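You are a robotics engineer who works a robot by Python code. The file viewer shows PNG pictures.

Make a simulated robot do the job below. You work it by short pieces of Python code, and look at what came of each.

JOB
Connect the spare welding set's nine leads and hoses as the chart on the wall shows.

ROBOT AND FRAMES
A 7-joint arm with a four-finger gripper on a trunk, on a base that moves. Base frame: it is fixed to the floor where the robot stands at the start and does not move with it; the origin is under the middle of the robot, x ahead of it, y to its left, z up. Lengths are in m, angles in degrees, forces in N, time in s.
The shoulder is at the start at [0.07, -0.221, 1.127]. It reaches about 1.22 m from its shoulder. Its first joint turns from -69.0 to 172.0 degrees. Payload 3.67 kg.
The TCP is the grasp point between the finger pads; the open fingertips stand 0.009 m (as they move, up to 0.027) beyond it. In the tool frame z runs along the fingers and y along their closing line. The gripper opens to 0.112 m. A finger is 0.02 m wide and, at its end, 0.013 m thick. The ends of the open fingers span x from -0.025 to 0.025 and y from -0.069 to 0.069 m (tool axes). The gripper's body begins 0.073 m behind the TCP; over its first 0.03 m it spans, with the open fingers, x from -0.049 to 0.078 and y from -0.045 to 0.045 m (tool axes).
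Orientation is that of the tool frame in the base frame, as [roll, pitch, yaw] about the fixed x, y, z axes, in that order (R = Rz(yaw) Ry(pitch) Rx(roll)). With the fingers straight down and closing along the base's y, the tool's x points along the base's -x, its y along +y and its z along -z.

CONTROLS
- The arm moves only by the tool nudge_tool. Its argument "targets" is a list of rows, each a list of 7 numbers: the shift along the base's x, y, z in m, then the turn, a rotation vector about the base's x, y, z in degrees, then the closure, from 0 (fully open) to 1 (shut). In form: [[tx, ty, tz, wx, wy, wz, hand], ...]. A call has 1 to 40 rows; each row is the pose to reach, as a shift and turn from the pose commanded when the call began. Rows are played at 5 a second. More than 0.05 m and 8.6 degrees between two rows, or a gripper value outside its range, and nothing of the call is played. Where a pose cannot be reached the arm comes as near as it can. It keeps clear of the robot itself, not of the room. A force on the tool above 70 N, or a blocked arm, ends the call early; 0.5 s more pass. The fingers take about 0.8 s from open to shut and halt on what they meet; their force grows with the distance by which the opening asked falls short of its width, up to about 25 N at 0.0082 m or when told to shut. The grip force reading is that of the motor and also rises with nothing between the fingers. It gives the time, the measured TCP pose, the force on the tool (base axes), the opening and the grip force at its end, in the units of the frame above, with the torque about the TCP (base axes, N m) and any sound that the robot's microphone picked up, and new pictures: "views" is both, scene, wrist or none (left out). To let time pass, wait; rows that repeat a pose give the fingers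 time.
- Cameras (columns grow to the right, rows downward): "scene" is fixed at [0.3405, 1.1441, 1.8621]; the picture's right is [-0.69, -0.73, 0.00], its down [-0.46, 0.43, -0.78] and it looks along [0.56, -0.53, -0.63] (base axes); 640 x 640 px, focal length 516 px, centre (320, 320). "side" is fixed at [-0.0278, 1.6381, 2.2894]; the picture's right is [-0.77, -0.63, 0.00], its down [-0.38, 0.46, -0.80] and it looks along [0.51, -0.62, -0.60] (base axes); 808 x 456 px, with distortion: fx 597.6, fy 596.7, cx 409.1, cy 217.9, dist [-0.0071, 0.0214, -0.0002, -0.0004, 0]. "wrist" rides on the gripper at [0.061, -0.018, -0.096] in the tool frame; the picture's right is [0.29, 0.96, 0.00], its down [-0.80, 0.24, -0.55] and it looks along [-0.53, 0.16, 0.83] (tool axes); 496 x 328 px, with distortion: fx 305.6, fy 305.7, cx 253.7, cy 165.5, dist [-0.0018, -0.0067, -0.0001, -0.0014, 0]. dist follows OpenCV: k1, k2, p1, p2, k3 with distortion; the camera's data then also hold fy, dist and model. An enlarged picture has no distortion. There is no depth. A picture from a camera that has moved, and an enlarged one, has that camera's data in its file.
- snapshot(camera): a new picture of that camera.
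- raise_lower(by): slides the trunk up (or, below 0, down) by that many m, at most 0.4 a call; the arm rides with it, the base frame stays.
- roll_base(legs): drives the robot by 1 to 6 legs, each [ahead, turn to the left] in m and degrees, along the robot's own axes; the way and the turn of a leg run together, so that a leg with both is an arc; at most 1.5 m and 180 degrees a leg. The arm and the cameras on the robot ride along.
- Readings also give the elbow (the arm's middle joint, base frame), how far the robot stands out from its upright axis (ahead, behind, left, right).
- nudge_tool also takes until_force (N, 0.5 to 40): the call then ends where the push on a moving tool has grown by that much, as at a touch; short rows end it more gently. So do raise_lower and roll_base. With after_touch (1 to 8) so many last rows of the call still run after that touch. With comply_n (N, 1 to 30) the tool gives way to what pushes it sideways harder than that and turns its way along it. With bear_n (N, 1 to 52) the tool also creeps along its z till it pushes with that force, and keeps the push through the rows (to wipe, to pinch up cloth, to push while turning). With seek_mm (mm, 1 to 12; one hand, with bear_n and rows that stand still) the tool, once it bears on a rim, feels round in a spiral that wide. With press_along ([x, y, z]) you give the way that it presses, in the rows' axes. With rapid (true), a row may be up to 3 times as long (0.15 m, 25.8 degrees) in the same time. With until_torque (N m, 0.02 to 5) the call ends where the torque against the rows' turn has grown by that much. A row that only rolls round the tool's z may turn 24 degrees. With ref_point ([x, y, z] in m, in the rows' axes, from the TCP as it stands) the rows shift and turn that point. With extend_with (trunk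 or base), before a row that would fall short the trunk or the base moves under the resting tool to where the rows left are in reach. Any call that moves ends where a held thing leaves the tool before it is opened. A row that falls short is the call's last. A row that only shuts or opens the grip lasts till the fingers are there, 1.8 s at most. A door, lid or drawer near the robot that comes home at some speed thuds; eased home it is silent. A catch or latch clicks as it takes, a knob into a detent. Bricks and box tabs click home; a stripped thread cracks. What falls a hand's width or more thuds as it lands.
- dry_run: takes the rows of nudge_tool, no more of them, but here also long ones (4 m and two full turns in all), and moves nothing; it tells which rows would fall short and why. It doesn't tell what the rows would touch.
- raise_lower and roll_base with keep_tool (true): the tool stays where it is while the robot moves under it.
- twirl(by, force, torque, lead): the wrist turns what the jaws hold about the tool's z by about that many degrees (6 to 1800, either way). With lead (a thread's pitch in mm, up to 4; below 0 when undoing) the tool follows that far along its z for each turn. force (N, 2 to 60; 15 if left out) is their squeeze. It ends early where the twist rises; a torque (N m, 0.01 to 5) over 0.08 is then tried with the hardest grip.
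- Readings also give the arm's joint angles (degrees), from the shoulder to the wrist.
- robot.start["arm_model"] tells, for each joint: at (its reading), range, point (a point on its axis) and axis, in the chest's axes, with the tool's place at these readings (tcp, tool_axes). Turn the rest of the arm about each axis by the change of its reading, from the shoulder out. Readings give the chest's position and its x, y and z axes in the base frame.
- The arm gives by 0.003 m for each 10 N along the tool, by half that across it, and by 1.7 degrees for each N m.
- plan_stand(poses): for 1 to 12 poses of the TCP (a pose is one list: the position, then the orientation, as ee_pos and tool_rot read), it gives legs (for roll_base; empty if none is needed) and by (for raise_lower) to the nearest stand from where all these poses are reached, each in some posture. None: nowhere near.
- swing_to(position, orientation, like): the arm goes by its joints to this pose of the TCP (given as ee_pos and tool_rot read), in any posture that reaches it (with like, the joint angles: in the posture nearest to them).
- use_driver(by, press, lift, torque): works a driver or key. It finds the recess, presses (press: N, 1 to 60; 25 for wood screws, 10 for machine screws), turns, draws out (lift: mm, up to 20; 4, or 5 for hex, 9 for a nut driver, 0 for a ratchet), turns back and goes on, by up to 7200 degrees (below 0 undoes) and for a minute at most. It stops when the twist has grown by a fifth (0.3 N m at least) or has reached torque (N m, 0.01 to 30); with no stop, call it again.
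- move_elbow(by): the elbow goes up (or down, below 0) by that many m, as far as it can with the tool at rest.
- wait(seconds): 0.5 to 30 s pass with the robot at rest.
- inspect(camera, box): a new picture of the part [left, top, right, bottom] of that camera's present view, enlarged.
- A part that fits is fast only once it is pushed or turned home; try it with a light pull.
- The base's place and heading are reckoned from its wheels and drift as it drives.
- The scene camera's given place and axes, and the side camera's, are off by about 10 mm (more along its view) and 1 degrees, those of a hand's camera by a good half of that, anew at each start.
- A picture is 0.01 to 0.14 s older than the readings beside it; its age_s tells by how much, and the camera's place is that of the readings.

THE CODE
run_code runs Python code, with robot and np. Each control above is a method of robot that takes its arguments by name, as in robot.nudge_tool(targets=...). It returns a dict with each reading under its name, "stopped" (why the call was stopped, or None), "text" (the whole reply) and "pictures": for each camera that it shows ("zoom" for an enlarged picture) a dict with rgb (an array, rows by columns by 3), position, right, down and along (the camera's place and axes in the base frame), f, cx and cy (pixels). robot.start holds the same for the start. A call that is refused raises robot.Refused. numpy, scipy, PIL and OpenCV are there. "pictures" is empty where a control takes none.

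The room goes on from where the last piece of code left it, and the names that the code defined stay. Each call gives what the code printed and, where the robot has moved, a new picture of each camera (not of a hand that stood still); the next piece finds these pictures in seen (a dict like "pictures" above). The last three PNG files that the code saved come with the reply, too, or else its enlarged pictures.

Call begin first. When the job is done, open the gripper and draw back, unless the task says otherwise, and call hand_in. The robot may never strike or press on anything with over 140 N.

Request:
begin()

```text
The code runs in /workdir/runs/start0.
time: 0.0
ee_pos: [0.4717, 0.2591, 1.2246]
tool_rot: [180.0, -0.1, 180.0]
force: [-0.1, 0.3, -0.2]
torque: [-0.03, 0.02, -0.02]
grip_width: 0.1116
gripper_force: 0.0
joint angles: [126.1, 4.1, 92.4, 99.4, 126.3, 88.8, -84.2]
elbow: [0.4909, -0.2216, 1.4328]
trunk travel left (down, up): [-0.575, 0.265]
robot x, y, heading: [0.0, -0.0007, 0.0]
stands out: [0.577, 0.28, 0.337, 0.303]
chest position: [0.0004, 0.0001, 1.1269]
chest axes: [[1.0, 0.0, -0.0002], [0.0, 1.0, 0.0001], [0.0002, -0.0001, 1.0]]
at 0 s; pictures: scene, wrist, side
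```

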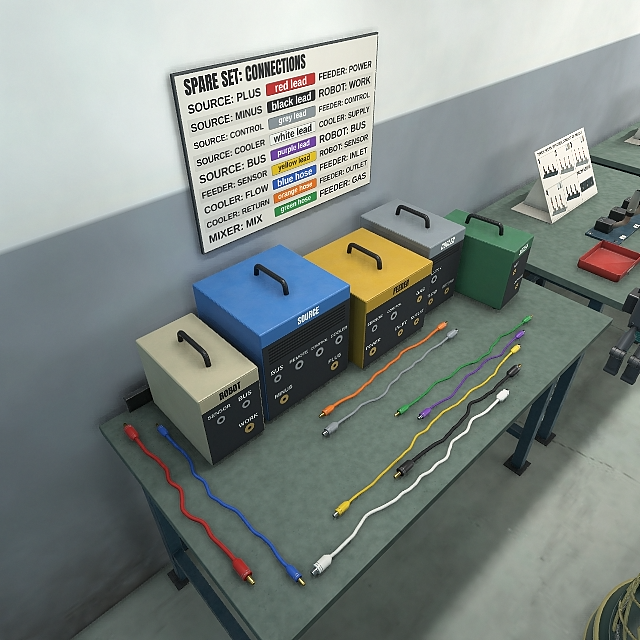

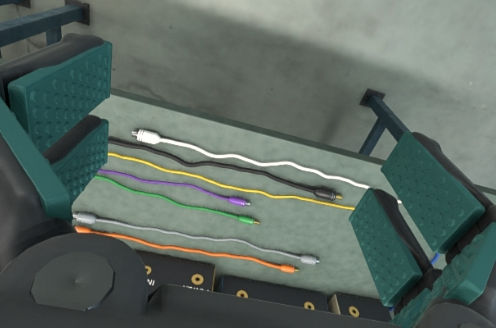

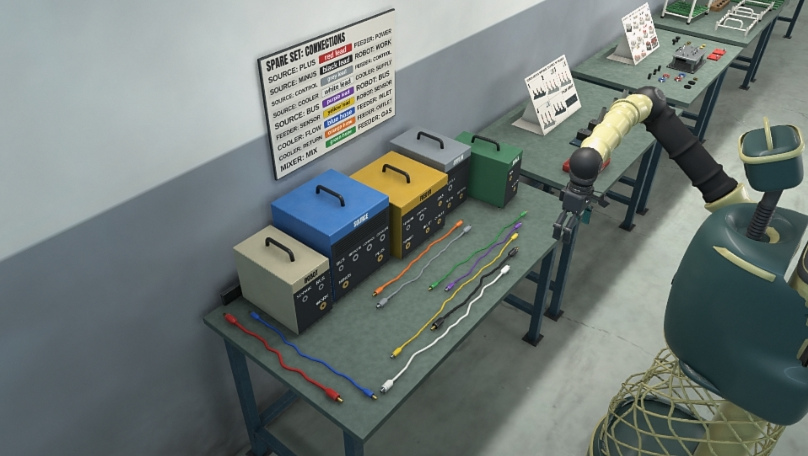

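```python
from PIL import Image
import cv2, json
print(robot.start.keys())
print(robot.start['arm_model'])
for k,v in robot.start['pictures'].items(): print(k,{a:b for a,b in v.items() if a!='rgb'})
def save(p,name): Image.fromarray(p['rgb'] if isinstance(p,dict) else p).save(name)
r=robot.inspect(camera='scene',box=[160,25,390,255]); save(r['pictures']['zoom'],'a.png'); print(r['text'])
r=robot.inspect(camera='scene',box=[190,290,360,460]); save(r['pictures']['zoom'],'b.png')
r=robot.inspect(camera='scene',box=[350,215,540,405]); save(r['pictures']['zoom'],'c.png')
```

```text
dict_keys(['stopped', 'text', 'time', 'ee_pos', 'tool_rot', 'force', 'torque', 'grip_width', 'gripper_force', 'joint angles', 'elbow', 'trunk travel left (down, up)', 'robot x, y, heading', 'stands out', 'chest position', 'chest axes', 'pictures', 'arm_model'])
{'at': [126.12, 4.06, 92.39, 99.39, 126.29, 88.75, -84.24], 'range': [[-66.0, 170.0], [-23.0, 147.0], [-147.0, 147.0], [2.0, 144.0], [-164.0, 164.0], [-115.0, 115.0], [-172.0, 172.0]], 'point': [[0.0698, -0.136, 0.0001], [0.0698, -0.2214, 0.0001], [0.1955, -0.2324, 0.0919], [0.49, -0.2217, 0.3087], [0.504, -0.0655, 0.327], [0.4715, 0.2592, 0.32], [0.4716, 0.2592, 0.265]], 'axis': [[0.0, -1.0, 0.0001], [0.5896, -0.0001, -0.8077], [0.8057, -0.0707, 0.5881], [-0.5914, -0.0416, 0.8053], [-0.0993, 0.9948, -0.0216], [-0.995, -0.0994, -0.001], [0.0009, 0.0003, -1.0]], 'slides': [False, False, False, False, False, False, False], 'tcp': [0.4717, 0.2593, 0.0985], 'tool_axes': [[-1.0, 0.0009, -0.0009], [0.0009, 1.0, 0.0003], [0.0009, 0.0003, -1.0]]}
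scene {'position': array([0.3405, 1.1441, 1.8621]), 'right': array([-0.6879, -0.7258,  0.    ]), 'down': array([-0.4571,  0.4331, -0.7768]), 'along': array([ 0.5639, -0.5344, -0.6297]), 'f': 515.6, 'cx': 320.0, 'cy': 320.0, 'age_s': 0.027}
wrist {'position': array([0.411 , 0.2409, 1.3219]), 'right': array([-2.868e-01,  9.580e-01,  5.000e-04]), 'down': array([0.7977, 0.2386, 0.5539]), 'along': array([ 0.5305,  0.1592, -0.8326]), 'f': 305.6, 'cx': 253.7, 'cy': 165.5, 'fy': 305.7, 'dist': array([-0.0018, -0.0067, -0.0001, -0.0014,  0.    ]), 'model': 'radial', 'age_s': 0.028}
side {'position': array([-0.0278,  1.6381,  2.2894]), 'right': array([-0.774 , -0.6332,  0.    ]), 'down': array([-0.379 ,  0.4633, -0.8011]), 'along': array([ 0.5072, -0.62  , -0.5985]), 'f': 597.6, 'cx': 409.1, 'cy': 217.9, 'fy': 596.7, 'dist': array([-0.0071,  0.0214, -0.0002, -0.0004,  0.    ]), 'model': 'radial', 'age_s': 0.035}
2.78 times; it has an f, cx and cy of its own
at 0 s; pictures: a.png, b.png, c.png
```

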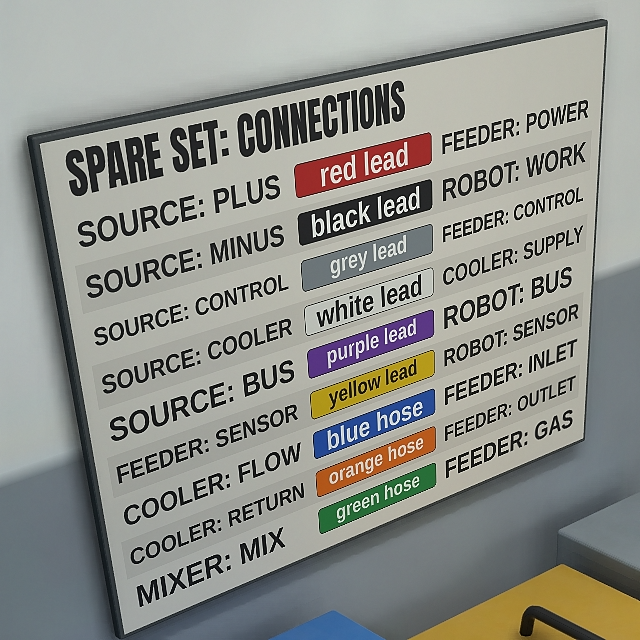

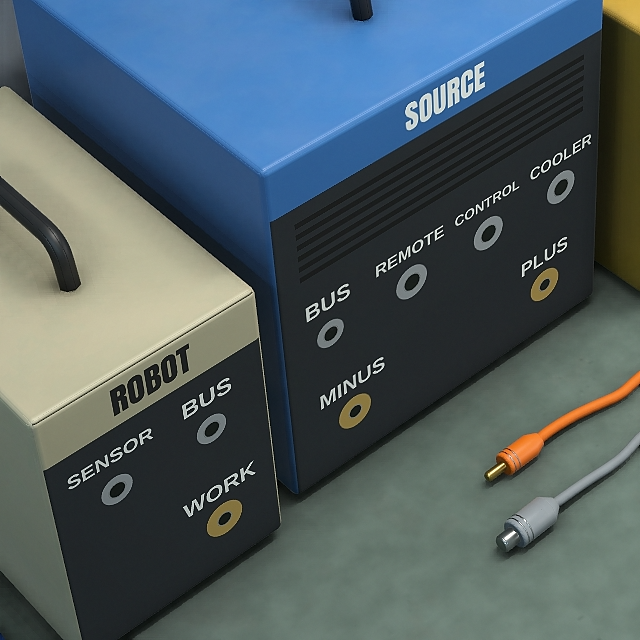

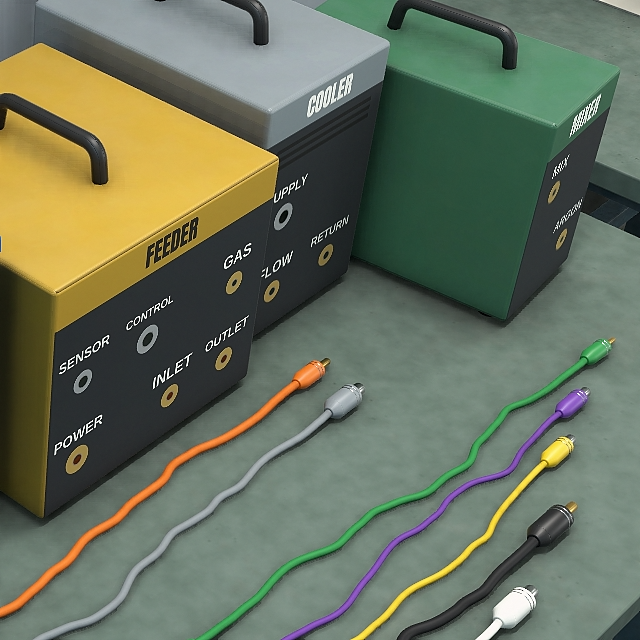

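```python
r=robot.inspect(camera='scene',box=[225,500,345,620]); save(r['pictures']['zoom'],'a.png')
r=robot.inspect(camera='scene',box=[435,305,545,415]); save(r['pictures']['zoom'],'b.png')
r=robot.inspect(camera='scene',box=[310,380,440,510]); save(r['pictures']['zoom'],'c.png')
```

```text
at 0 s; pictures: a.png, b.png, c.png
```

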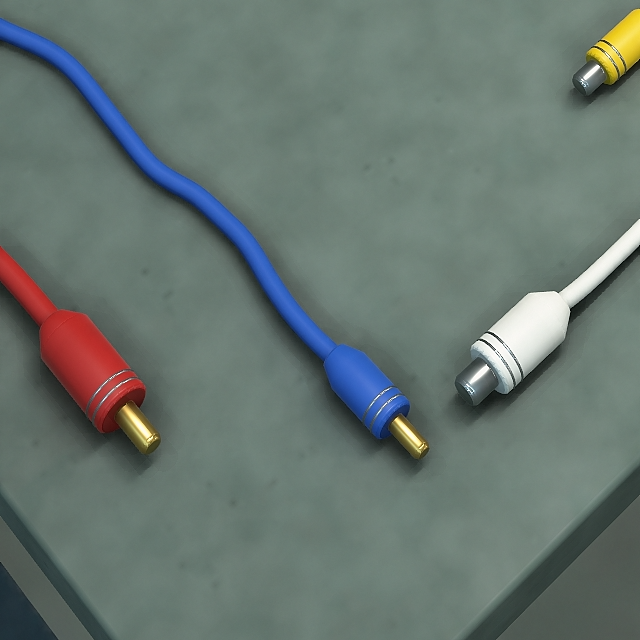

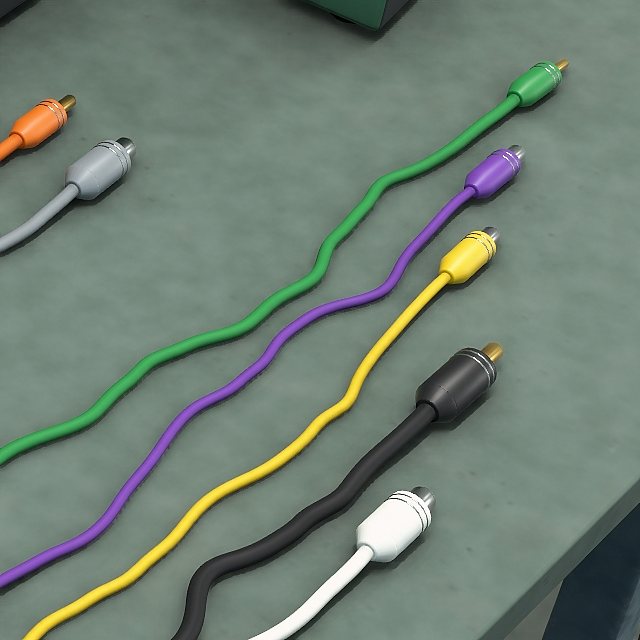

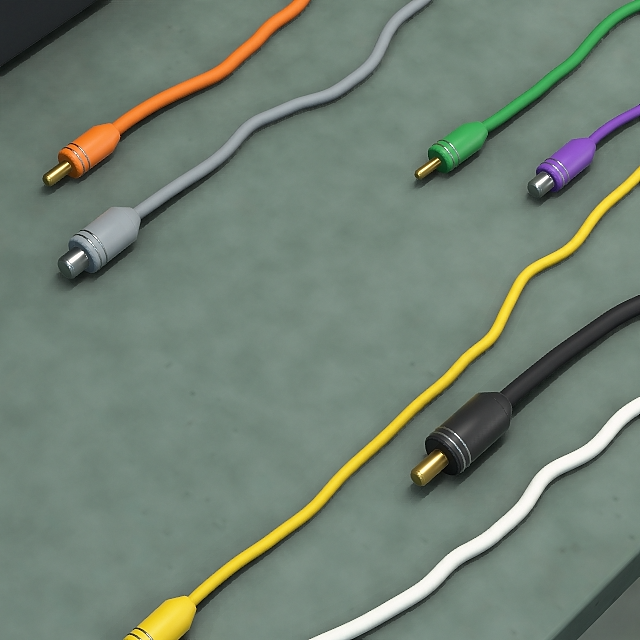

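```python
from scipy.spatial.transform import Rotation as Rot
np.set_printoptions(precision=4,suppress=True,linewidth=150)
def ray(p,uv):
    u,v=uv
    f=p['f'];fy=p.get('fy',f)
    if p.get('dist') is not None:
        K=np.array([[f,0,p['cx']],[0,fy,p['cy']],[0,0,1]])
        x,y=cv2.undistortPoints(np.array([[[u,v]]],float),K,np.array(p['dist']))[0,0]
    else: x,y=(u-p['cx'])/f,(v-p['cy'])/fy
    d=np.array(p['along'])+x*np.array(p['right'])+y*np.array(p['down'])
    return np.array(p['position']),d/np.linalg.norm(d)
def tri(obs):
    A=np.zeros((3,3));b=np.zeros(3)
    rs=[ray(p,uv) for p,uv in obs]
    for o,d in rs:
        M=np.eye(3)-np.outer(d,d);A+=M;b+=M@o
    X=np.linalg.solve(A,b)
    return X,[np.linalg.norm(np.cross(X-o,d)) for o,d in rs]
def onz(p,uv,z):
    o,d=ray(p,uv);return o+d*(z-o[2])/d[2]
def proj(p,X):
    d=np.array(X)-p['position'];z=d@p['along']
    return np.array([p['cx']+p['f']*(d@p['right'])/z,p['cy']+p.get('fy',p['f'])*(d@p['down'])/z])
S0=robot.start['pictures'];sc,wr,sd=S0['scene'],S0['wrist'],S0['side']
for n,a,b,c in [('white R',(503,396),(146,136),(505,269)),('black L',(404,468),(324,193),(438,324)),('grey L',(331,428),(308,259),(382,303)),('orange L',(327,411),(287,268),(378,292)),('green L',(402,411),(246,218),(433,286))]:
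    print(n,tri([(sc,a),(wr,b),(sd,c)]))
r=robot.inspect(camera='side',box=[520,120,660,260]); save(r['pictures']['zoom'],'a.png')
```

```text
white R (array([0.7163, 0.1352, 0.8289]), [np.float64(0.0251114280967721), np.float64(0.006334707831908292), np.float64(0.025121430095985543)])
black L (array([0.754 , 0.5015, 0.8168]), [np.float64(0.020708156021496105), np.float64(0.003406626705258545), np.float64(0.01902672930273503)])
grey L (array([0.9589, 0.5469, 0.8188]), [np.float64(0.02167303180701598), np.float64(0.0011239005944020603), np.float64(0.021189473283692962)])
orange L (array([1.0102, 0.5111, 0.8139]), [np.float64(0.021662618115932654), np.float64(0.002261378294856227), np.float64(0.020450342457180037)])
green L (array([0.8752, 0.3644, 0.8134]), [np.float64(0.023141357497841113), np.float64(0.0022788940856915516), np.float64(0.02321298339938984)])
at 0 s; pictures: a.png
```

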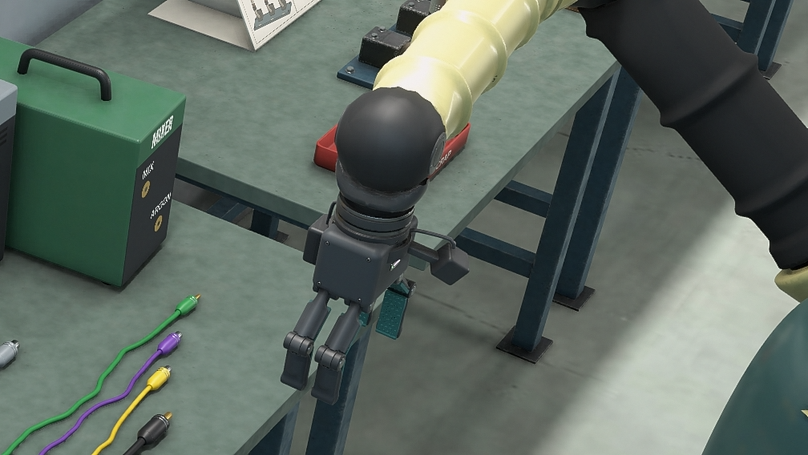

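```python
pts={'tab FL':(243,640),'tab BL':(99,425),'tab FR':(613,319),
'robot FL':(213,466),'robot FR':(264,433),'src FL':(269,421),'src FR':(348,369),'feed FL':(363,369),'feed FR':(423,329),'cool FR':(454,296),'mix FL':(500,310),'mix FR':(519,293),
'red far':(131,432),'red near':(243,570),'blue far':(163,430),'blue near':(294,573),'white L':(323,564),'white R':(503,396),'yel L':(342,508),'yel R':(515,349),'blk L':(404,468),'blk R':(514,371),'pur L':(425,413),'pur R':(519,335),'grn L':(402,411),'grn R':(527,319),'grey L':(331,428),'grey R':(452,334),'or L':(327,411),'or R':(442,326)}
for k,v in pts.items(): print(k,onz(sc,v,0.80))
```

```text
tab FL [0.7063 0.9939 0.8   ]
tab BL [1.3726 0.962  0.8   ]
tab FR [ 0.6345 -0.4582  0.8   ]
robot FL [1.062  0.8177 0.8   ]
robot FR [1.0554 0.6653 0.8   ]
src FL [1.0773 0.6309 0.8   ]
src FR [1.0698 0.34   0.8   ]
feed FL [1.0396 0.3081 0.8   ]
feed FR [1.0315 0.0348 0.8   ]
cool FR [ 1.0677 -0.1858  0.8   ]
mix FL [ 0.9153 -0.2317  0.8   ]
mix FR [ 0.9217 -0.3655  0.8   ]
red far [1.294  0.9123 0.8   ]
red near [0.8101 0.9161 0.8   ]
blue far [1.2429 0.849  0.8   ]
blue near [0.7338 0.8444 0.8   ]
white L [0.7064 0.7888 0.8   ]
white R [0.7007 0.1049 0.8   ]
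yel L [0.7685 0.6701 0.8   ]
yel R [ 0.779  -0.0933  0.8   ]
blk L [0.7399 0.486  0.8   ]
blk R [ 0.7311 -0.0054  0.8   ]
pur L [0.8115 0.3106 0.8   ]
pur R [ 0.8047 -0.1616  0.8   ]
grn L [0.8583 0.3499 0.8   ]
grn R [ 0.8285 -0.2535  0.8   ]
grey L [0.9483 0.5287 0.8   ]
grey R [ 0.9531 -0.0121  0.8   ]
or L [0.9969 0.4961 0.8   ]
or R [ 0.9987 -0.0217  0.8   ]
at 0 s; pictures: none, as the robot has not moved
```

```python
AM=robot.start['arm_model']
Q0=np.array(AM['at']);PT=np.array(AM['point']);AX=np.array(AM['axis']);AX/=np.linalg.norm(AX,axis=1)[:,None]
TA=np.array(AM['tool_axes']).T;TC=np.array(AM['tcp']);RNG=np.array(AM['range'])
def fk(q,all=False):
    R=np.eye(3);t=np.zeros(3);P=[];A=[]
    for i in range(7):
        P.append(R@PT[i]+t);A.append(R@AX[i])
        Ri=Rot.from_rotvec(AX[i]*np.radians(q[i]-Q0[i])).as_matrix()
        t=t+R@(PT[i]-Ri@PT[i]);R=R@Ri
    if all: return R@TC+t,R@TA,np.array(P),np.array(A)
    return R@TC+t,R@TA
def Rtool(yaw=0,tilt=0):
    # yaw: heading of plug direction (deg from +x); tilt: fingers lean forward
    return Rot.from_euler('z',yaw,degrees=True).as_matrix()@Rot.from_euler('y',-tilt,degrees=True).as_matrix()@np.diag([-1.,1,-1])
def rpy(R): return Rot.from_matrix(R).as_euler('xyz',degrees=True)
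print(Rtool(0,10),rpy(Rtool(0,10)))
poses=[]
for p,y in [((1.0,0.78,0.9),0),((0.87,-0.3,0.95),0),((1.02,-0.15,0.88),0),((0.83,-0.25,0.83),-90),((0.70,0.79,0.83),90),((0.70,0.1,0.83),-90),((0.81,0.91,0.83),180),((1.25,0.88,0.83),0),((1.0,0.5,0.83),90),((1.0,-0.02,0.83),-90)]:
    poses.append(list(p)+list(rpy(Rtool(y,8))))
r=robot.plan_stand(poses=poses);print(r)
```

```text
[[-0.9848  0.      0.1736]
 [ 0.      1.      0.    ]
 [-0.1736  0.     -0.9848]] [180.  10. 180.]
{'stopped': None, 'text': 'legs: [[0.0, 56.3], [0.8112, 0.0], [0.0, -56.3]]\nby: 0.1', 'legs': [[0.0, 56.3], [0.8112, 0.0], [0.0, -56.3]], 'by': 0.1, 'pictures': {}}
at 0 s; pictures: scene, wrist, side
```

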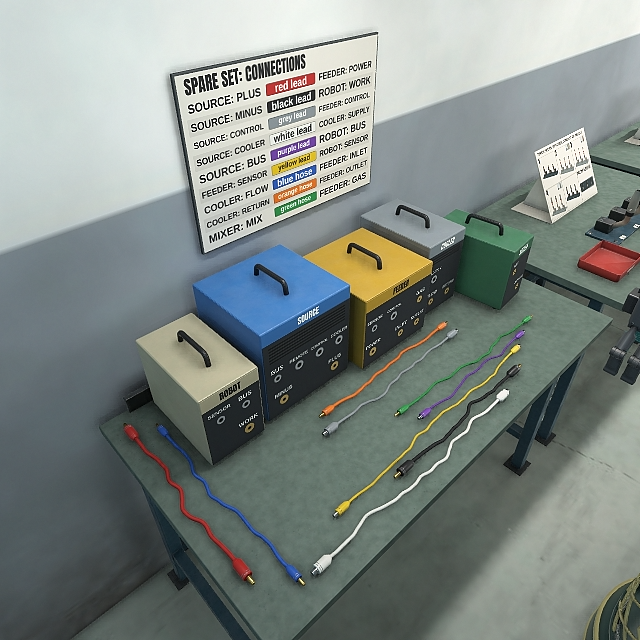

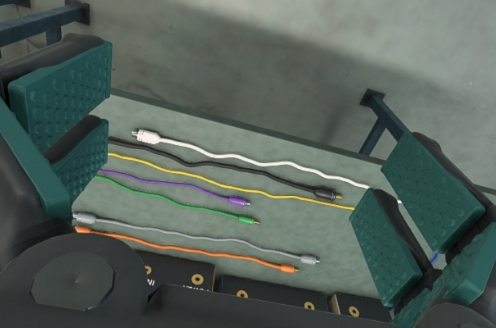

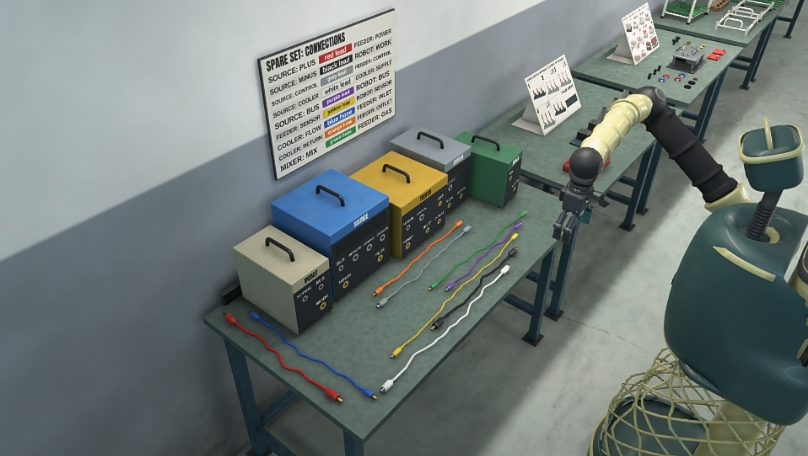

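```python
def ik(p,R,q0,qref=None,it=60,w=0.3):
    q=np.array(q0,float)
    for k in range(it):
        pp,RR,P,A=fk(q,True)
        e=np.r_[p-pp,0.3*Rot.from_matrix(R@RR.T).as_rotvec()]
        J=np.vstack([np.cross(A,pp-P).T,0.3*A.T])
        Jp=J.T@np.linalg.inv(J@J.T+1e-4*np.eye(6))
        dq=Jp@e
        if qref is not None and k<it-10:
            dq+=(np.eye(7)-Jp@J)@np.radians(qref-q)*w
        m=np.abs(dq).max()
        if m>0.3:dq*=0.3/m
        q=np.clip(q+np.degrees(dq),RNG[:,0]+1,RNG[:,1]-1)
        if np.linalg.norm(e)<1e-5 and qref is None:break
    pp,RR,P,A=fk(q,True)
    return q,np.linalg.norm(p-pp)+0.3*np.linalg.norm(Rot.from_matrix(R@RR.T).as_rotvec()),P
for base,cz in [((0.27,0.50),1.25),((0.27,0.55),1.35)]:
  print(base,cz)
  for p,y in [((0.72,0.3,0.95),0),((1.0,0.78,0.9),0),((0.87,-0.3,0.95),0),((1.02,-0.15,0.88),0),((0.83,-0.25,0.83),-90),((0.70,0.79,0.83),90),((0.70,0.1,0.83),-90),((0.81,0.91,0.83),180),((0.75,0.48,0.83),90),((1.0,0.5,0.83),90),((1.0,-0.02,0.83),-90)]:
    pc=np.array(p)-np.array([*base,cz])
    q,e,P=ik(pc,Rtool(0,8),Q0,qref=np.array([110,30,60,80,90,70,0.]))
    print(p,y,q.round(0),round(e,4),'elbow',(P[3]+np.array([*base,cz])).round(2),'j7 pick',round(q[6]-y))
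```

```text
(0.27, 0.5) 1.25
(0.72, 0.3, 0.95) 0 [124.  51.  38. 143.  72.  59. -87.] 0.0577 elbow [ 0.64 -0.11  1.42] j7 pick -87
(1.0, 0.78, 0.9) 0 [ 96.  -3.  67.  80.  92.  67. -97.] 0.0 elbow [0.86 0.34 1.29] j7 pick -97
(0.87, -0.3, 0.95) 0 [ 110.   91.   61.   88.   90.   73. -171.] 0.0612 elbow [ 0.37 -0.24  1.24] j7 pick -171
(1.02, -0.15, 0.88) 0 [ 102.   70.   57.   84.   95.   61. -168.] 0.0 elbow [ 0.54 -0.2   1.27] j7 pick -168
(0.83, -0.25, 0.83) -90 [ 103.   92.   55.   95.   87.   60. -171.] 0.0264 elbow [ 0.35 -0.24  1.23] j7 pick -81
(0.7, 0.79, 0.83) 90 [ 98. -12.  61. 109.  80.  62. -56.] 0.0 elbow [0.84 0.42 1.3 ] j7 pick -146
(0.7, 0.1, 0.83) -90 [ 101.   89.   47.  138.   58.   65. -123.] 0.0 elbow [ 0.38 -0.24  1.23] j7 pick -33
(0.81, 0.91, 0.83) 180 [ 93. -19.  64.  84.  88.  65. -76.] 0.0 elbow [0.82 0.48 1.26] j7 pick -256
(0.75, 0.48, 0.83) 90 [107.  18.  43. 132.  64.  52. -61.] 0.0 elbow [0.83 0.14 1.37] j7 pick -151
(1.0, 0.5, 0.83) 90 [ 99.  21.  55. 100.  84.  55. -99.] 0.0 elbow [0.83 0.12 1.31] j7 pick -189
(1.0, -0.02, 0.83) -90 [ 103.   66.   50.   96.   88.   54. -150.] 0.0 elbow [ 0.58 -0.18  1.28] j7 pick -60
(0.27, 0.55) 1.35
(0.72, 0.3, 0.95) 0 [125.  37.  14. 142.  49.  39. -70.] 0.0 elbow [0.71 0.03 1.56] j7 pick -70
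(1.0, 0.78, 0.9) 0 [ 91.  -1.  61.  81.  87.  60. -96.] 0.0 elbow [0.86 0.37 1.35] j7 pick -96
(0.87, -0.3, 0.95) 0 [ 102.   87.   56.   78.   97.   61. -171.] 0.1013 elbow [ 0.4  -0.19  1.34] j7 pick -171
(1.02, -0.15, 0.88) 0 [  88.   68.   62.   74.   98.   53. -171.] 0.0259 elbow [ 0.56 -0.14  1.33] j7 pick -171
(0.83, -0.25, 0.83) -90 [  93.   85.   50.   83.   96.   46. -171.] 0.0701 elbow [ 0.41 -0.19  1.33] j7 pick -81
(0.7, 0.79, 0.83) 90 [ 93. -11.  51. 109.  70.  57. -52.] 0.0 elbow [0.84 0.46 1.35] j7 pick -142
(0.7, 0.1, 0.83) -90 [ 102.   85.   34.  129.   51.   51. -123.] 0.0 elbow [ 0.41 -0.19  1.33] j7 pick -33
(0.81, 0.91, 0.83) 180 [ 88. -17.  56.  85.  82.  59. -73.] 0.0 elbow [0.83 0.51 1.31] j7 pick -253
(0.75, 0.48, 0.83) 90 [101.  18.  33. 128.  50.  47. -55.] 0.0 elbow [0.84 0.19 1.41] j7 pick -145
(1.0, 0.5, 0.83) 90 [ 95.  21.  47.  97.  79.  47. -99.] 0.0 elbow [0.83 0.16 1.37] j7 pick -189
(1.0, -0.02, 0.83) -90 [  92.   63.   50.   86.   90.   45. -156.] 0.0 elbow [ 0.6  -0.12  1.34] j7 pick -66
at 0 s; pictures: none, as the robot has not moved
```

```python
r=robot.raise_lower(by=0.12);print(r['text'])
r=robot.roll_base(legs=[[0,67.2],[0.542,0],[0,-67.2]]);print(r['text'])
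```

```text
time: 2.0
ee_pos: [0.4731, 0.2592, 1.3445]
tool_rot: [180.0, -0.1, 180.0]
force: [0.2, -0.5, -0.1]
torque: [0.0, 0.02, 0.0]
grip_width: 0.1116
gripper_force: 0.0
joint angles: [126.2, 4.0, 92.4, 99.3, 126.4, 88.8, -84.3]
elbow: [0.4913, -0.2209, 1.5546]
trunk travel left (down, up): [-0.695, 0.145]
robot x, y, heading: [0.0, -0.0007, 0.0]
stands out: [0.577, 0.28, 0.337, 0.303]
chest position: [0.0006, -0.0006, 1.2453]
chest axes: [[1.0, 0.0, -0.0005], [0.0, 1.0, 0.0002], [0.0005, -0.0002, 1.0]]
time: 11.3
ee_pos: [0.711, 0.7707, 1.3446]
tool_rot: [180.0, 0.0, 177.5]
force: [0.2, 0.0, -0.3]
torque: [0.0, 0.03, 0.0]
grip_width: 0.1116
gripper_force: 0.1
joint angles: [126.2, 4.1, 92.4, 99.3, 126.4, 88.8, -84.3]
elbow: [0.708, 0.2876, 1.5546]
trunk travel left (down, up): [-0.694, 0.146]
robot x, y, heading: [0.2326, 0.5322, -2.2]
stands out: [0.577, 0.28, 0.338, 0.303]
chest position: [0.228, 0.5324, 1.246]
chest axes: [[0.9991, -0.0429, -0.0002], [0.0429, 0.9991, -0.0002], [0.0002, 0.0002, 1.0]]
at 11 s; pictures: scene, wrist, side
```

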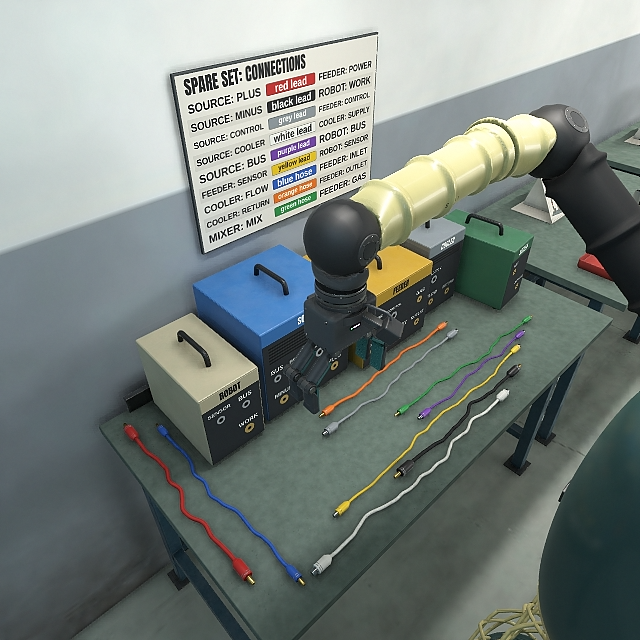

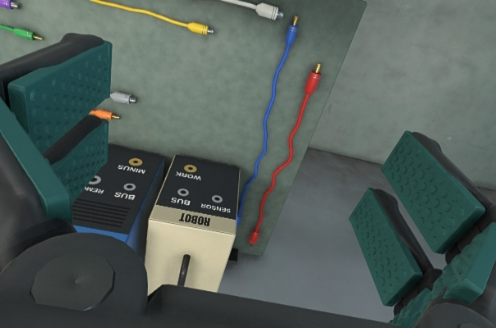

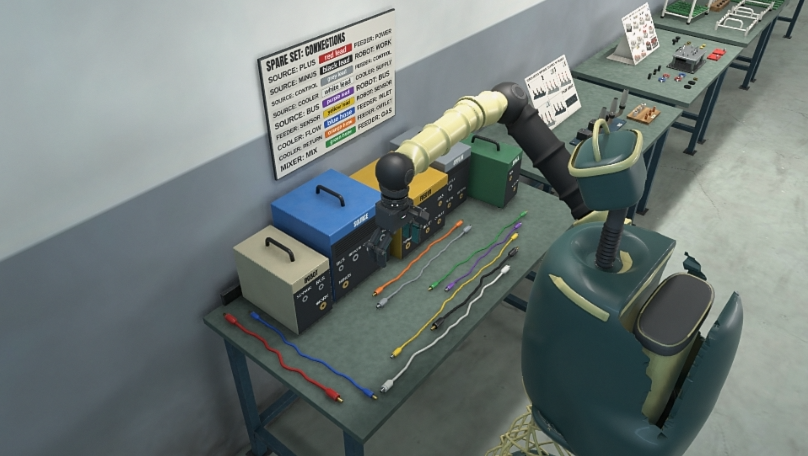

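```python
ST={'g':0.0}
def upd(r):
    ST['r']=r;ST['p']=np.array(r['ee_pos']);ST['R']=Rot.from_euler('xyz',r['tool_rot'],degrees=True).as_matrix();ST['q']=np.array(r['joint angles']);return r
def brief(r,tag=''):
    print(tag,'t',r['time'],'p',r['ee_pos'],'rot',r['tool_rot'],'F',r['force'],'T',r['torque'],'w',r['grip_width'],'gf',r['gripper_force'],'q',r['joint angles'],'STOP:'+str(r['stopped']) if r['stopped'] else '', {k:v for k,v in r.items() if k not in robot.start and k not in ('pictures',)} or '')
def G(w): return float(np.clip(1-w/0.1116,0,1))
def rows_to(p,R,g,step=0.04,astep=7.5,ease=True):
    dp=np.array(p)-ST['p'];rv=Rot.from_matrix(R@ST['R'].T).as_rotvec(degrees=True)
    n=int(max(1,np.ceil(np.linalg.norm(dp)/step),np.ceil(np.linalg.norm(rv)/astep)))
    return [[*(dp*k/n),*(rv*k/n),g] for k in range(1,n+1)]
def nudge(rows,**kw):
    rows=[[float(x) for x in row] for row in rows]
    r=upd(robot.nudge_tool(targets=rows,**kw));ST['g']=rows[-1][6];return r
def move(p=None,R=None,g=None,step=0.04,astep=7.5,hold=0,v=False,**kw):
    p=ST['p'] if p is None else np.array(p,float);R=ST['R'] if R is None else R;g=ST['g'] if g is None else g
    while True:
        rows=rows_to(p,R,g,step,astep)
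        last=len(rows)+hold<=40
        r=nudge(rows+[rows[-1]]*hold if last else rows[:30],**kw)
        if r['stopped'] or last:break
    if v or r['stopped']:brief(r)
    return r
def grip(g,n=2,**kw): return nudge([[0,0,0,0,0,0,g]]*n,**kw)
def snap(c='wrist'): return robot.snapshot(camera=c)['pictures'][c]
def zoom(c,box): return robot.inspect(camera=c,box=[int(round(b)) for b in box])['pictures']['zoom']
def zoomat(c,X,half,p=None):
    p=p or CAM.get(c) or snap(c)
    u,v=proj(p,X);H,W=p['rgb'].shape[:2]
    hx=half*W/H
    u=np.clip(u,hx,W-hx);v=np.clip(v,half,H-half)
    return zoom(c,[u-hx,v-half,u+hx,v+half])
CAM={'scene':sc,'side':sd}
upd(r)
r=move([0.66,0.85,1.45],Rtool(-40,0),G(0.022),v=True,hold=2)
print(r['text'])
z=zoomat('scene',ST['p']+[0,0,0.07],130);save(z,'a.png')
z=zoomat('side',ST['p']+[0,0,0.07],70);save(z,'b.png')
```

```text
t 13.8 p [0.6604, 0.8508, 1.4524] rot [180.0, 0.1, 140.1] F [-0.1, 0.7, 0.3] T [-0.04, -0.01, -0.01] w 0.0218 gf 0.1 q [138.9, -4.7, 92.2, 85.3, 138.7, 91.5, -50.9]  {'mean force': [-0.01, 0.02, 0.35], "joints allow a turn about the tool's z of": [240.0, -130.0]}
time: 13.8
ee_pos: [0.6604, 0.8508, 1.4524]
tool_rot: [180.0, 0.1, 140.1]
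force: [-0.1, 0.7, 0.3]
mean force: [-0.01, 0.02, 0.35]
torque: [-0.04, -0.01, -0.01]
grip_width: 0.0218
gripper_force: 0.1
joint angles: [138.9, -4.7, 92.2, 85.3, 138.7, 91.5, -50.9]
elbow: [0.6289, 0.371, 1.6356]
joints allow a turn about the tool's z of: [240.0, -130.0]
trunk travel left (down, up): [-0.694, 0.146]
robot x, y, heading: [0.2326, 0.5322, -2.1]
stands out: [0.502, 0.28, 0.386, 0.3]
chest position: [0.228, 0.532, 1.246]
chest axes: [[0.9991, -0.0418, -0.0003], [0.0418, 0.9991, 0.0001], [0.0003, -0.0001, 1.0]]
at 14 s; pictures: scene, wrist, side, a.png, b.png
```

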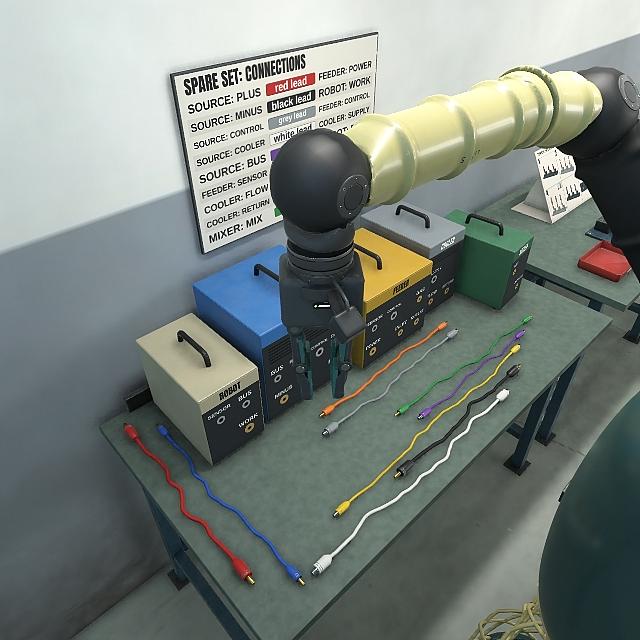

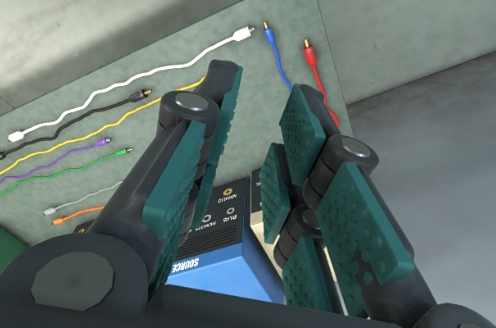

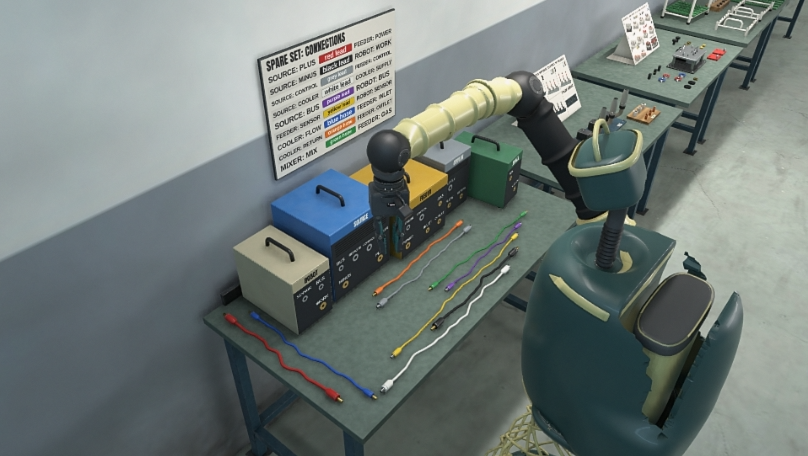

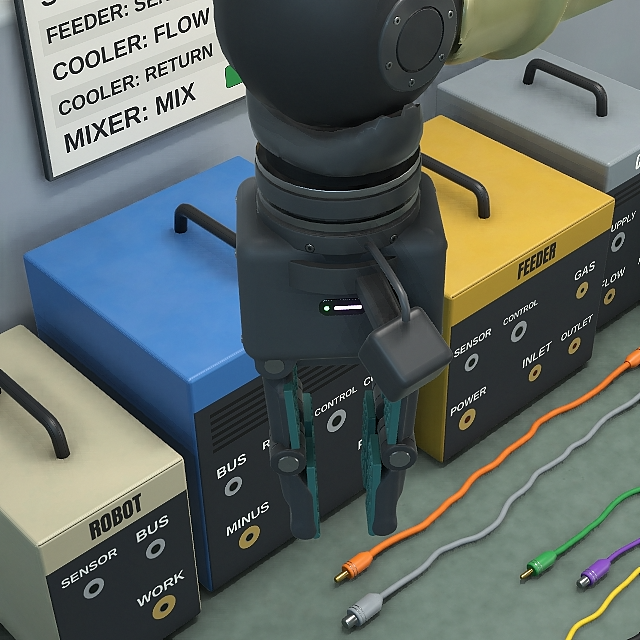

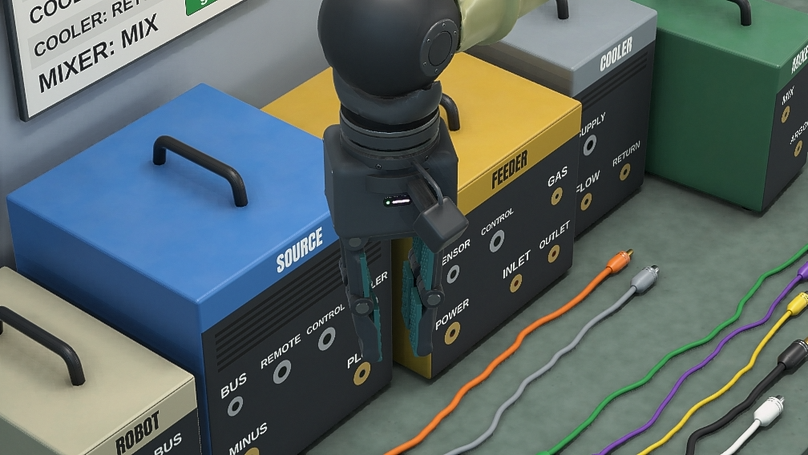

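```python
Rp=Rtool(48,0)
r=move([0.68,0.82,1.40],Rp,v=True,hold=2)
z=zoomat('scene',ST['p']+[0,0,0.08],120);save(z,'a.png')
ZP=z;PP=(ST['p'].copy(),ST['R'].copy())
im=z['rgb'].copy()
for x in np.arange(-0.06,0.081,0.02):
    for zz in np.arange(-0.26,0.041,0.02):
        u,v=proj(z,ST['p']+ST['R']@[x,0,zz]);cv2.circle(im,(int(u),int(v)),2,(255,0,0) if abs(x)>1e-6 and abs(zz)>1e-6 else (0,255,255),-1)
save(im,'b.png')
```

```text
t 17.4 p [0.6787, 0.8192, 1.398] rot [-179.9, 0.1, -132.3] F [-0.3, 0.2, -0.4] T [-0.01, -0.03, -0.01] w 0.0218 gf 0.1 q [121.1, -2.9, 104.4, 92.8, 121.9, 99.4, -127.8]  {'mean force': [-0.04, 0.09, 0.03], "joints allow a turn about the tool's z of": [330.0, -50.0]}
at 17 s; pictures: scene, wrist, side, a.png, b.png
```

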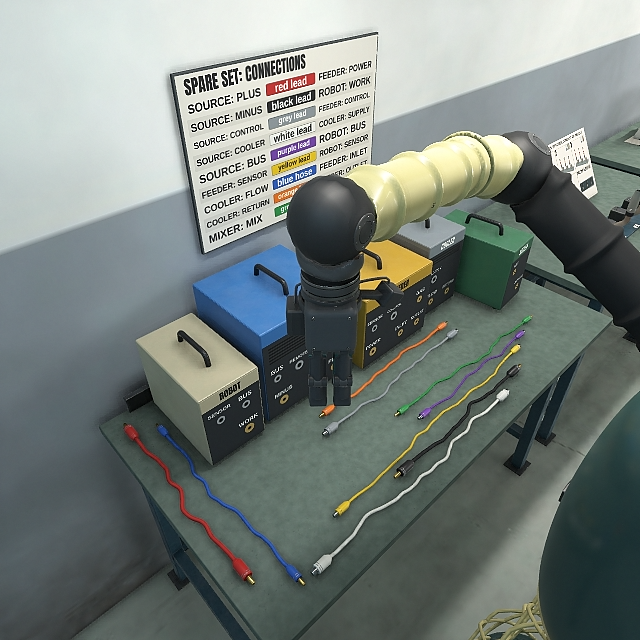

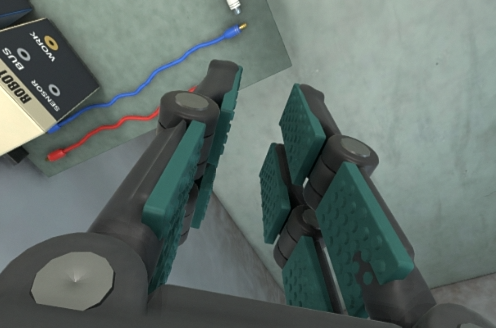

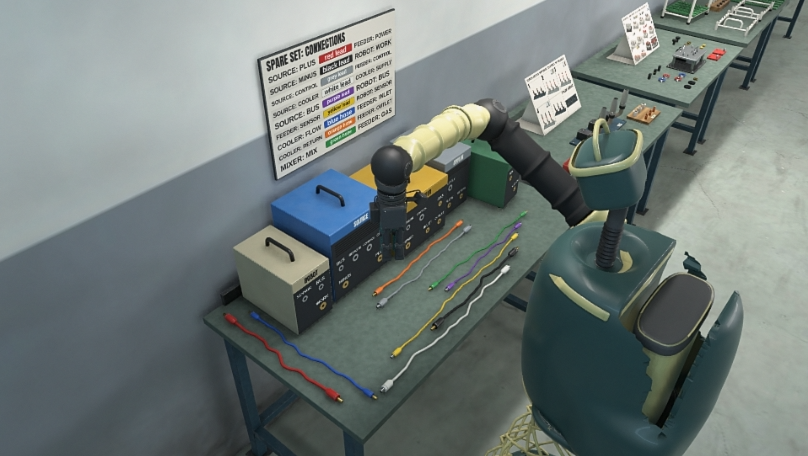

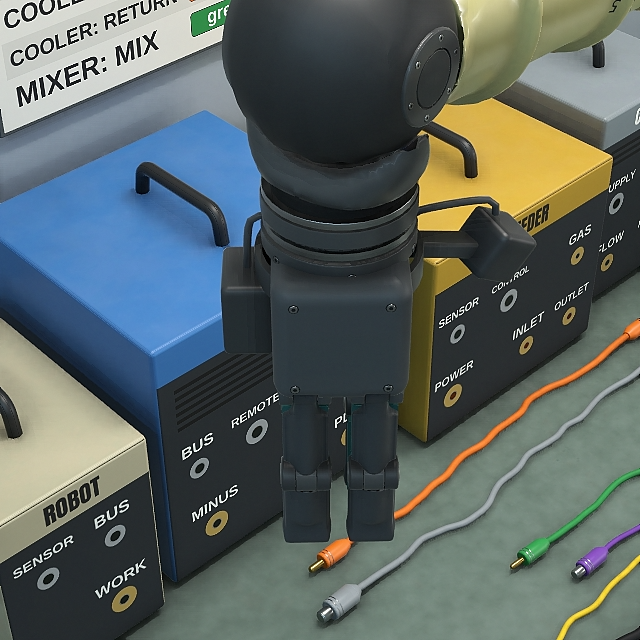

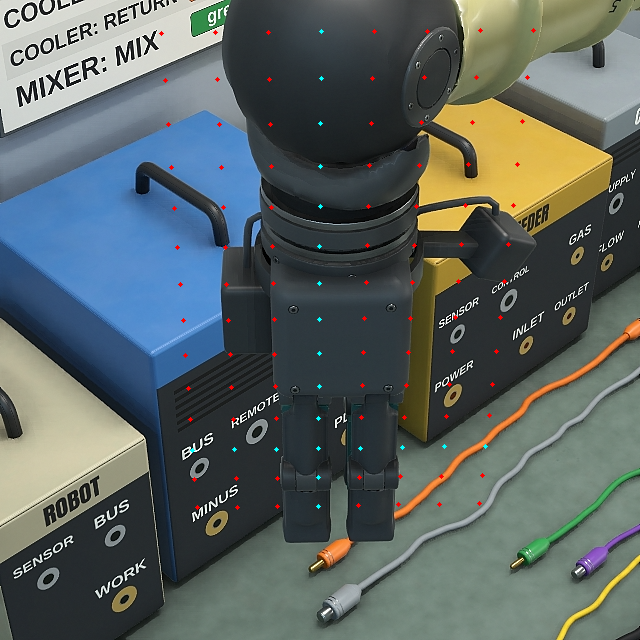

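```python
def chest():
    r=ST['r'];return np.array(r['chest position']),np.array(r['chest axes']).T
def fkw(q):
    c,Rc=chest();p,R=fk(q);return c+Rc@p,Rc@R
print(fkw(ST['q']),ST['p'],ST['R'])
def ikw(p,R,q0=None,qref=None):
    c,Rc=chest();q,e,P=ik(Rc.T@(np.array(p)-c),Rc.T@R,ST['q'] if q0 is None else q0,qref)
    return q,e,(P@Rc.T+c)
QREF=np.array([115,30,55,90,-95,-65,70.])
q,e,P=ikw([0.74,0.6,1.25],Rtool(0,10),QREF,QREF);print(q,e,P[3])
try:
    r=upd(robot.swing_to(position=[0.74,0.6,1.25],orientation=list(rpy(Rtool(0,10))),like=[float(x) for x in q]));brief(r)
except robot.Refused as ex: print('refused',ex)
```

```text
(array([0.679 , 0.8201, 1.3972]), array([[-0.672 , -0.7405,  0.0035],
       [-0.7405,  0.672 , -0.0006],
       [-0.002 , -0.003 , -1.    ]])) [0.6787 0.8192 1.398 ] [[-0.673  -0.7396  0.0025]
 [-0.7396  0.673   0.0001]
 [-0.0017 -0.0017 -1.    ]]
[132.799   21.6818  76.3934 121.7404 -63.7406 -74.0628  90.3644] 5.03847801548025e-16 [0.652  0.1338 1.5775]
 t 24.0 p [0.7398, 0.5978, 1.2497] rot [179.9, 10.0, -180.0] F [0.6, -0.8, -0.6] T [0.02, -0.01, 0.02] w 0.0218 gf 0.0 q [134.9, 21.2, 74.4, 121.7, -62.3, -72.2, 89.2]
at 24 s; pictures: scene, wrist, side
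```

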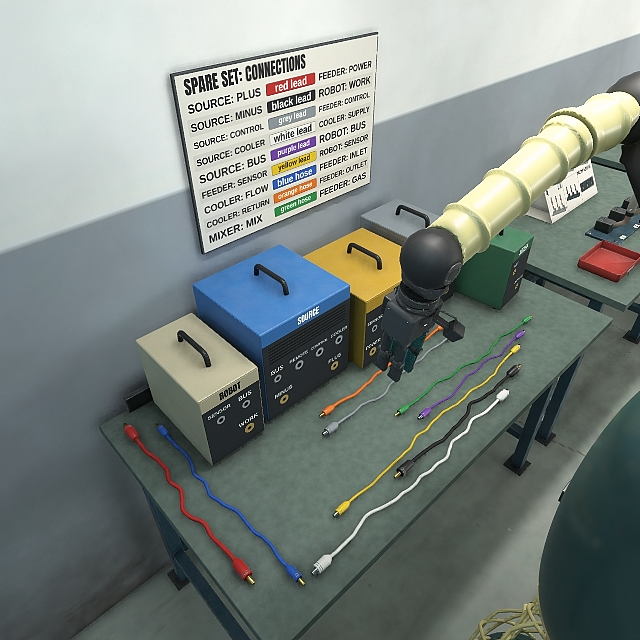

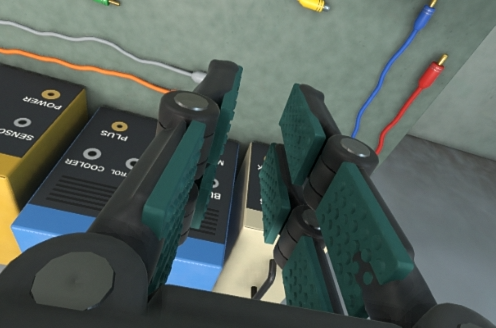

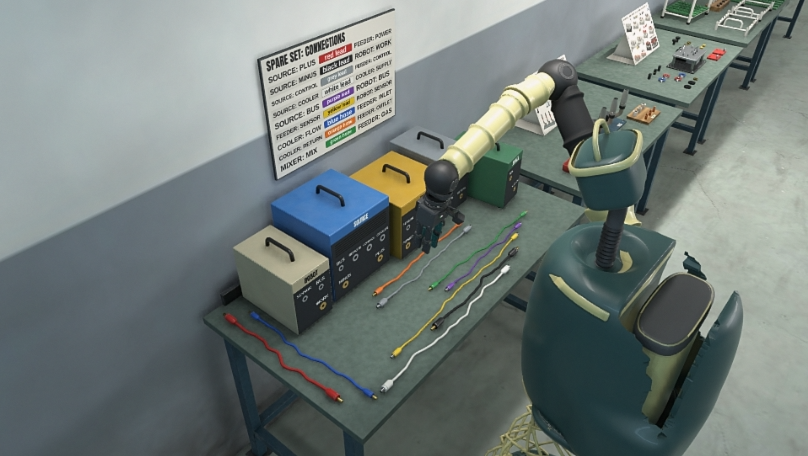

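```python
import time as _t
SURV=[]
def shot(store=SURV):
    r=upd(robot.wait(seconds=0.5));p=snap('wrist');p['tcp']=ST['p'].copy();p['Rt']=ST['R'].copy()
    if store is not None: store.append(p)
    return p
def mosaic(ims,n=3,name='a.png',rot=False,scale=1):
    ims=[i['rgb'] if isinstance(i,dict) else i for i in ims]
    if rot: ims=[np.ascontiguousarray(i[::-1,::-1]) for i in ims]
    if scale!=1: ims=[cv2.resize(i,None,fx=scale,fy=scale,interpolation=cv2.INTER_CUBIC if scale>1 else cv2.INTER_AREA) for i in ims]
    h=max(i.shape[0] for i in ims);w=max(i.shape[1] for i in ims)
    m=np.zeros((h*((len(ims)+n-1)//n),w*min(n,len(ims)),3),np.uint8)
    for k,i in enumerate(ims): m[(k//n)*h:(k//n)*h+i.shape[0],(k%n)*w:(k%n)*w+i.shape[1]]=i
    save(m,name)
for y in [0.74,0.58,0.44,0.28,0.14,0.0]:
    r=move([0.86,y,1.02],Rtool(-8,25),0.0,v=True);shot()
mosaic(SURV,3,'a.png',rot=True)
print(SURV[-1]['position'],SURV[-1]['right'].tolist())
```

```text
t 26.7 p [0.8627, 0.7427, 1.019] rot [-179.6, 24.9, 172.1] F [0.6, 0.1, 0.3] T [0.04, -0.03, 0.02] w 0.112 gf 0.1 q [122.5, -5.5, 58.0, 106.5, -90.7, -58.9, 114.7]  {"joints allow a turn about the tool's z of": [60.0, -280.0]}
 t 28.8 p [0.8576, 0.581, 1.0198] rot [179.9, 25.0, 172.0] F [0.3, 0.6, -0.2] T [-0.02, -0.01, -0.01] w 0.112 gf 0.1 q [126.3, 9.5, 50.7, 121.3, -99.4, -54.5, 115.7]  {"joints allow a turn about the tool's z of": [60.0, -290.0]}
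 t 31.2 p [0.8591, 0.4377, 1.0233] rot [179.8, 25.0, 172.0] F [0.1, -0.1, -0.3] T [0.01, -0.02, 0.03] w 0.112 gf 0.0 q [130.6, 24.1, 42.0, 128.9, -105.6, -51.3, 109.2]  {"joints allow a turn about the tool's z of": [70.0, -260.0]}
 t 33.2 p [0.8601, 0.2808, 1.0187] rot [-179.9, 24.8, 172.3] F [0.0, -0.1, 0.0] T [0.01, 0.02, -0.02] w 0.112 gf 0.2 q [136.8, 40.7, 29.2, 131.5, -110.0, -47.5, 94.7]  {"joints allow a turn about the tool's z of": [80.0, -340.0]}
 t 35.0 p [0.861, 0.1382, 1.0184] rot [179.9, 24.9, 172.1] F [-0.1, 0.0, -0.3] T [0.01, -0.03, -0.04] w 0.112 gf 0.1 q [146.9, 54.3, 15.9, 128.1, -107.1, -44.3, 74.3]  {"joints allow a turn about the tool's z of": [100.0, -320.0]}
 t 37.5 p [0.8612, 0.0051, 1.0196] rot [-179.7, 25.2, 171.9] F [-0.3, 0.1, 0.7] T [0.02, -0.02, 0.02] w 0.112 gf 0.1 q [159.1, 64.0, 2.4, 120.6, -100.7, -43.3, 53.0]  {"joints allow a turn about the tool's z of": [120.0, -230.0]}
[0.7645 0.0002 1.0827] [-0.1212, 0.9845, -0.1266]
at 38 s; pictures: scene, wrist, side, a.png
```

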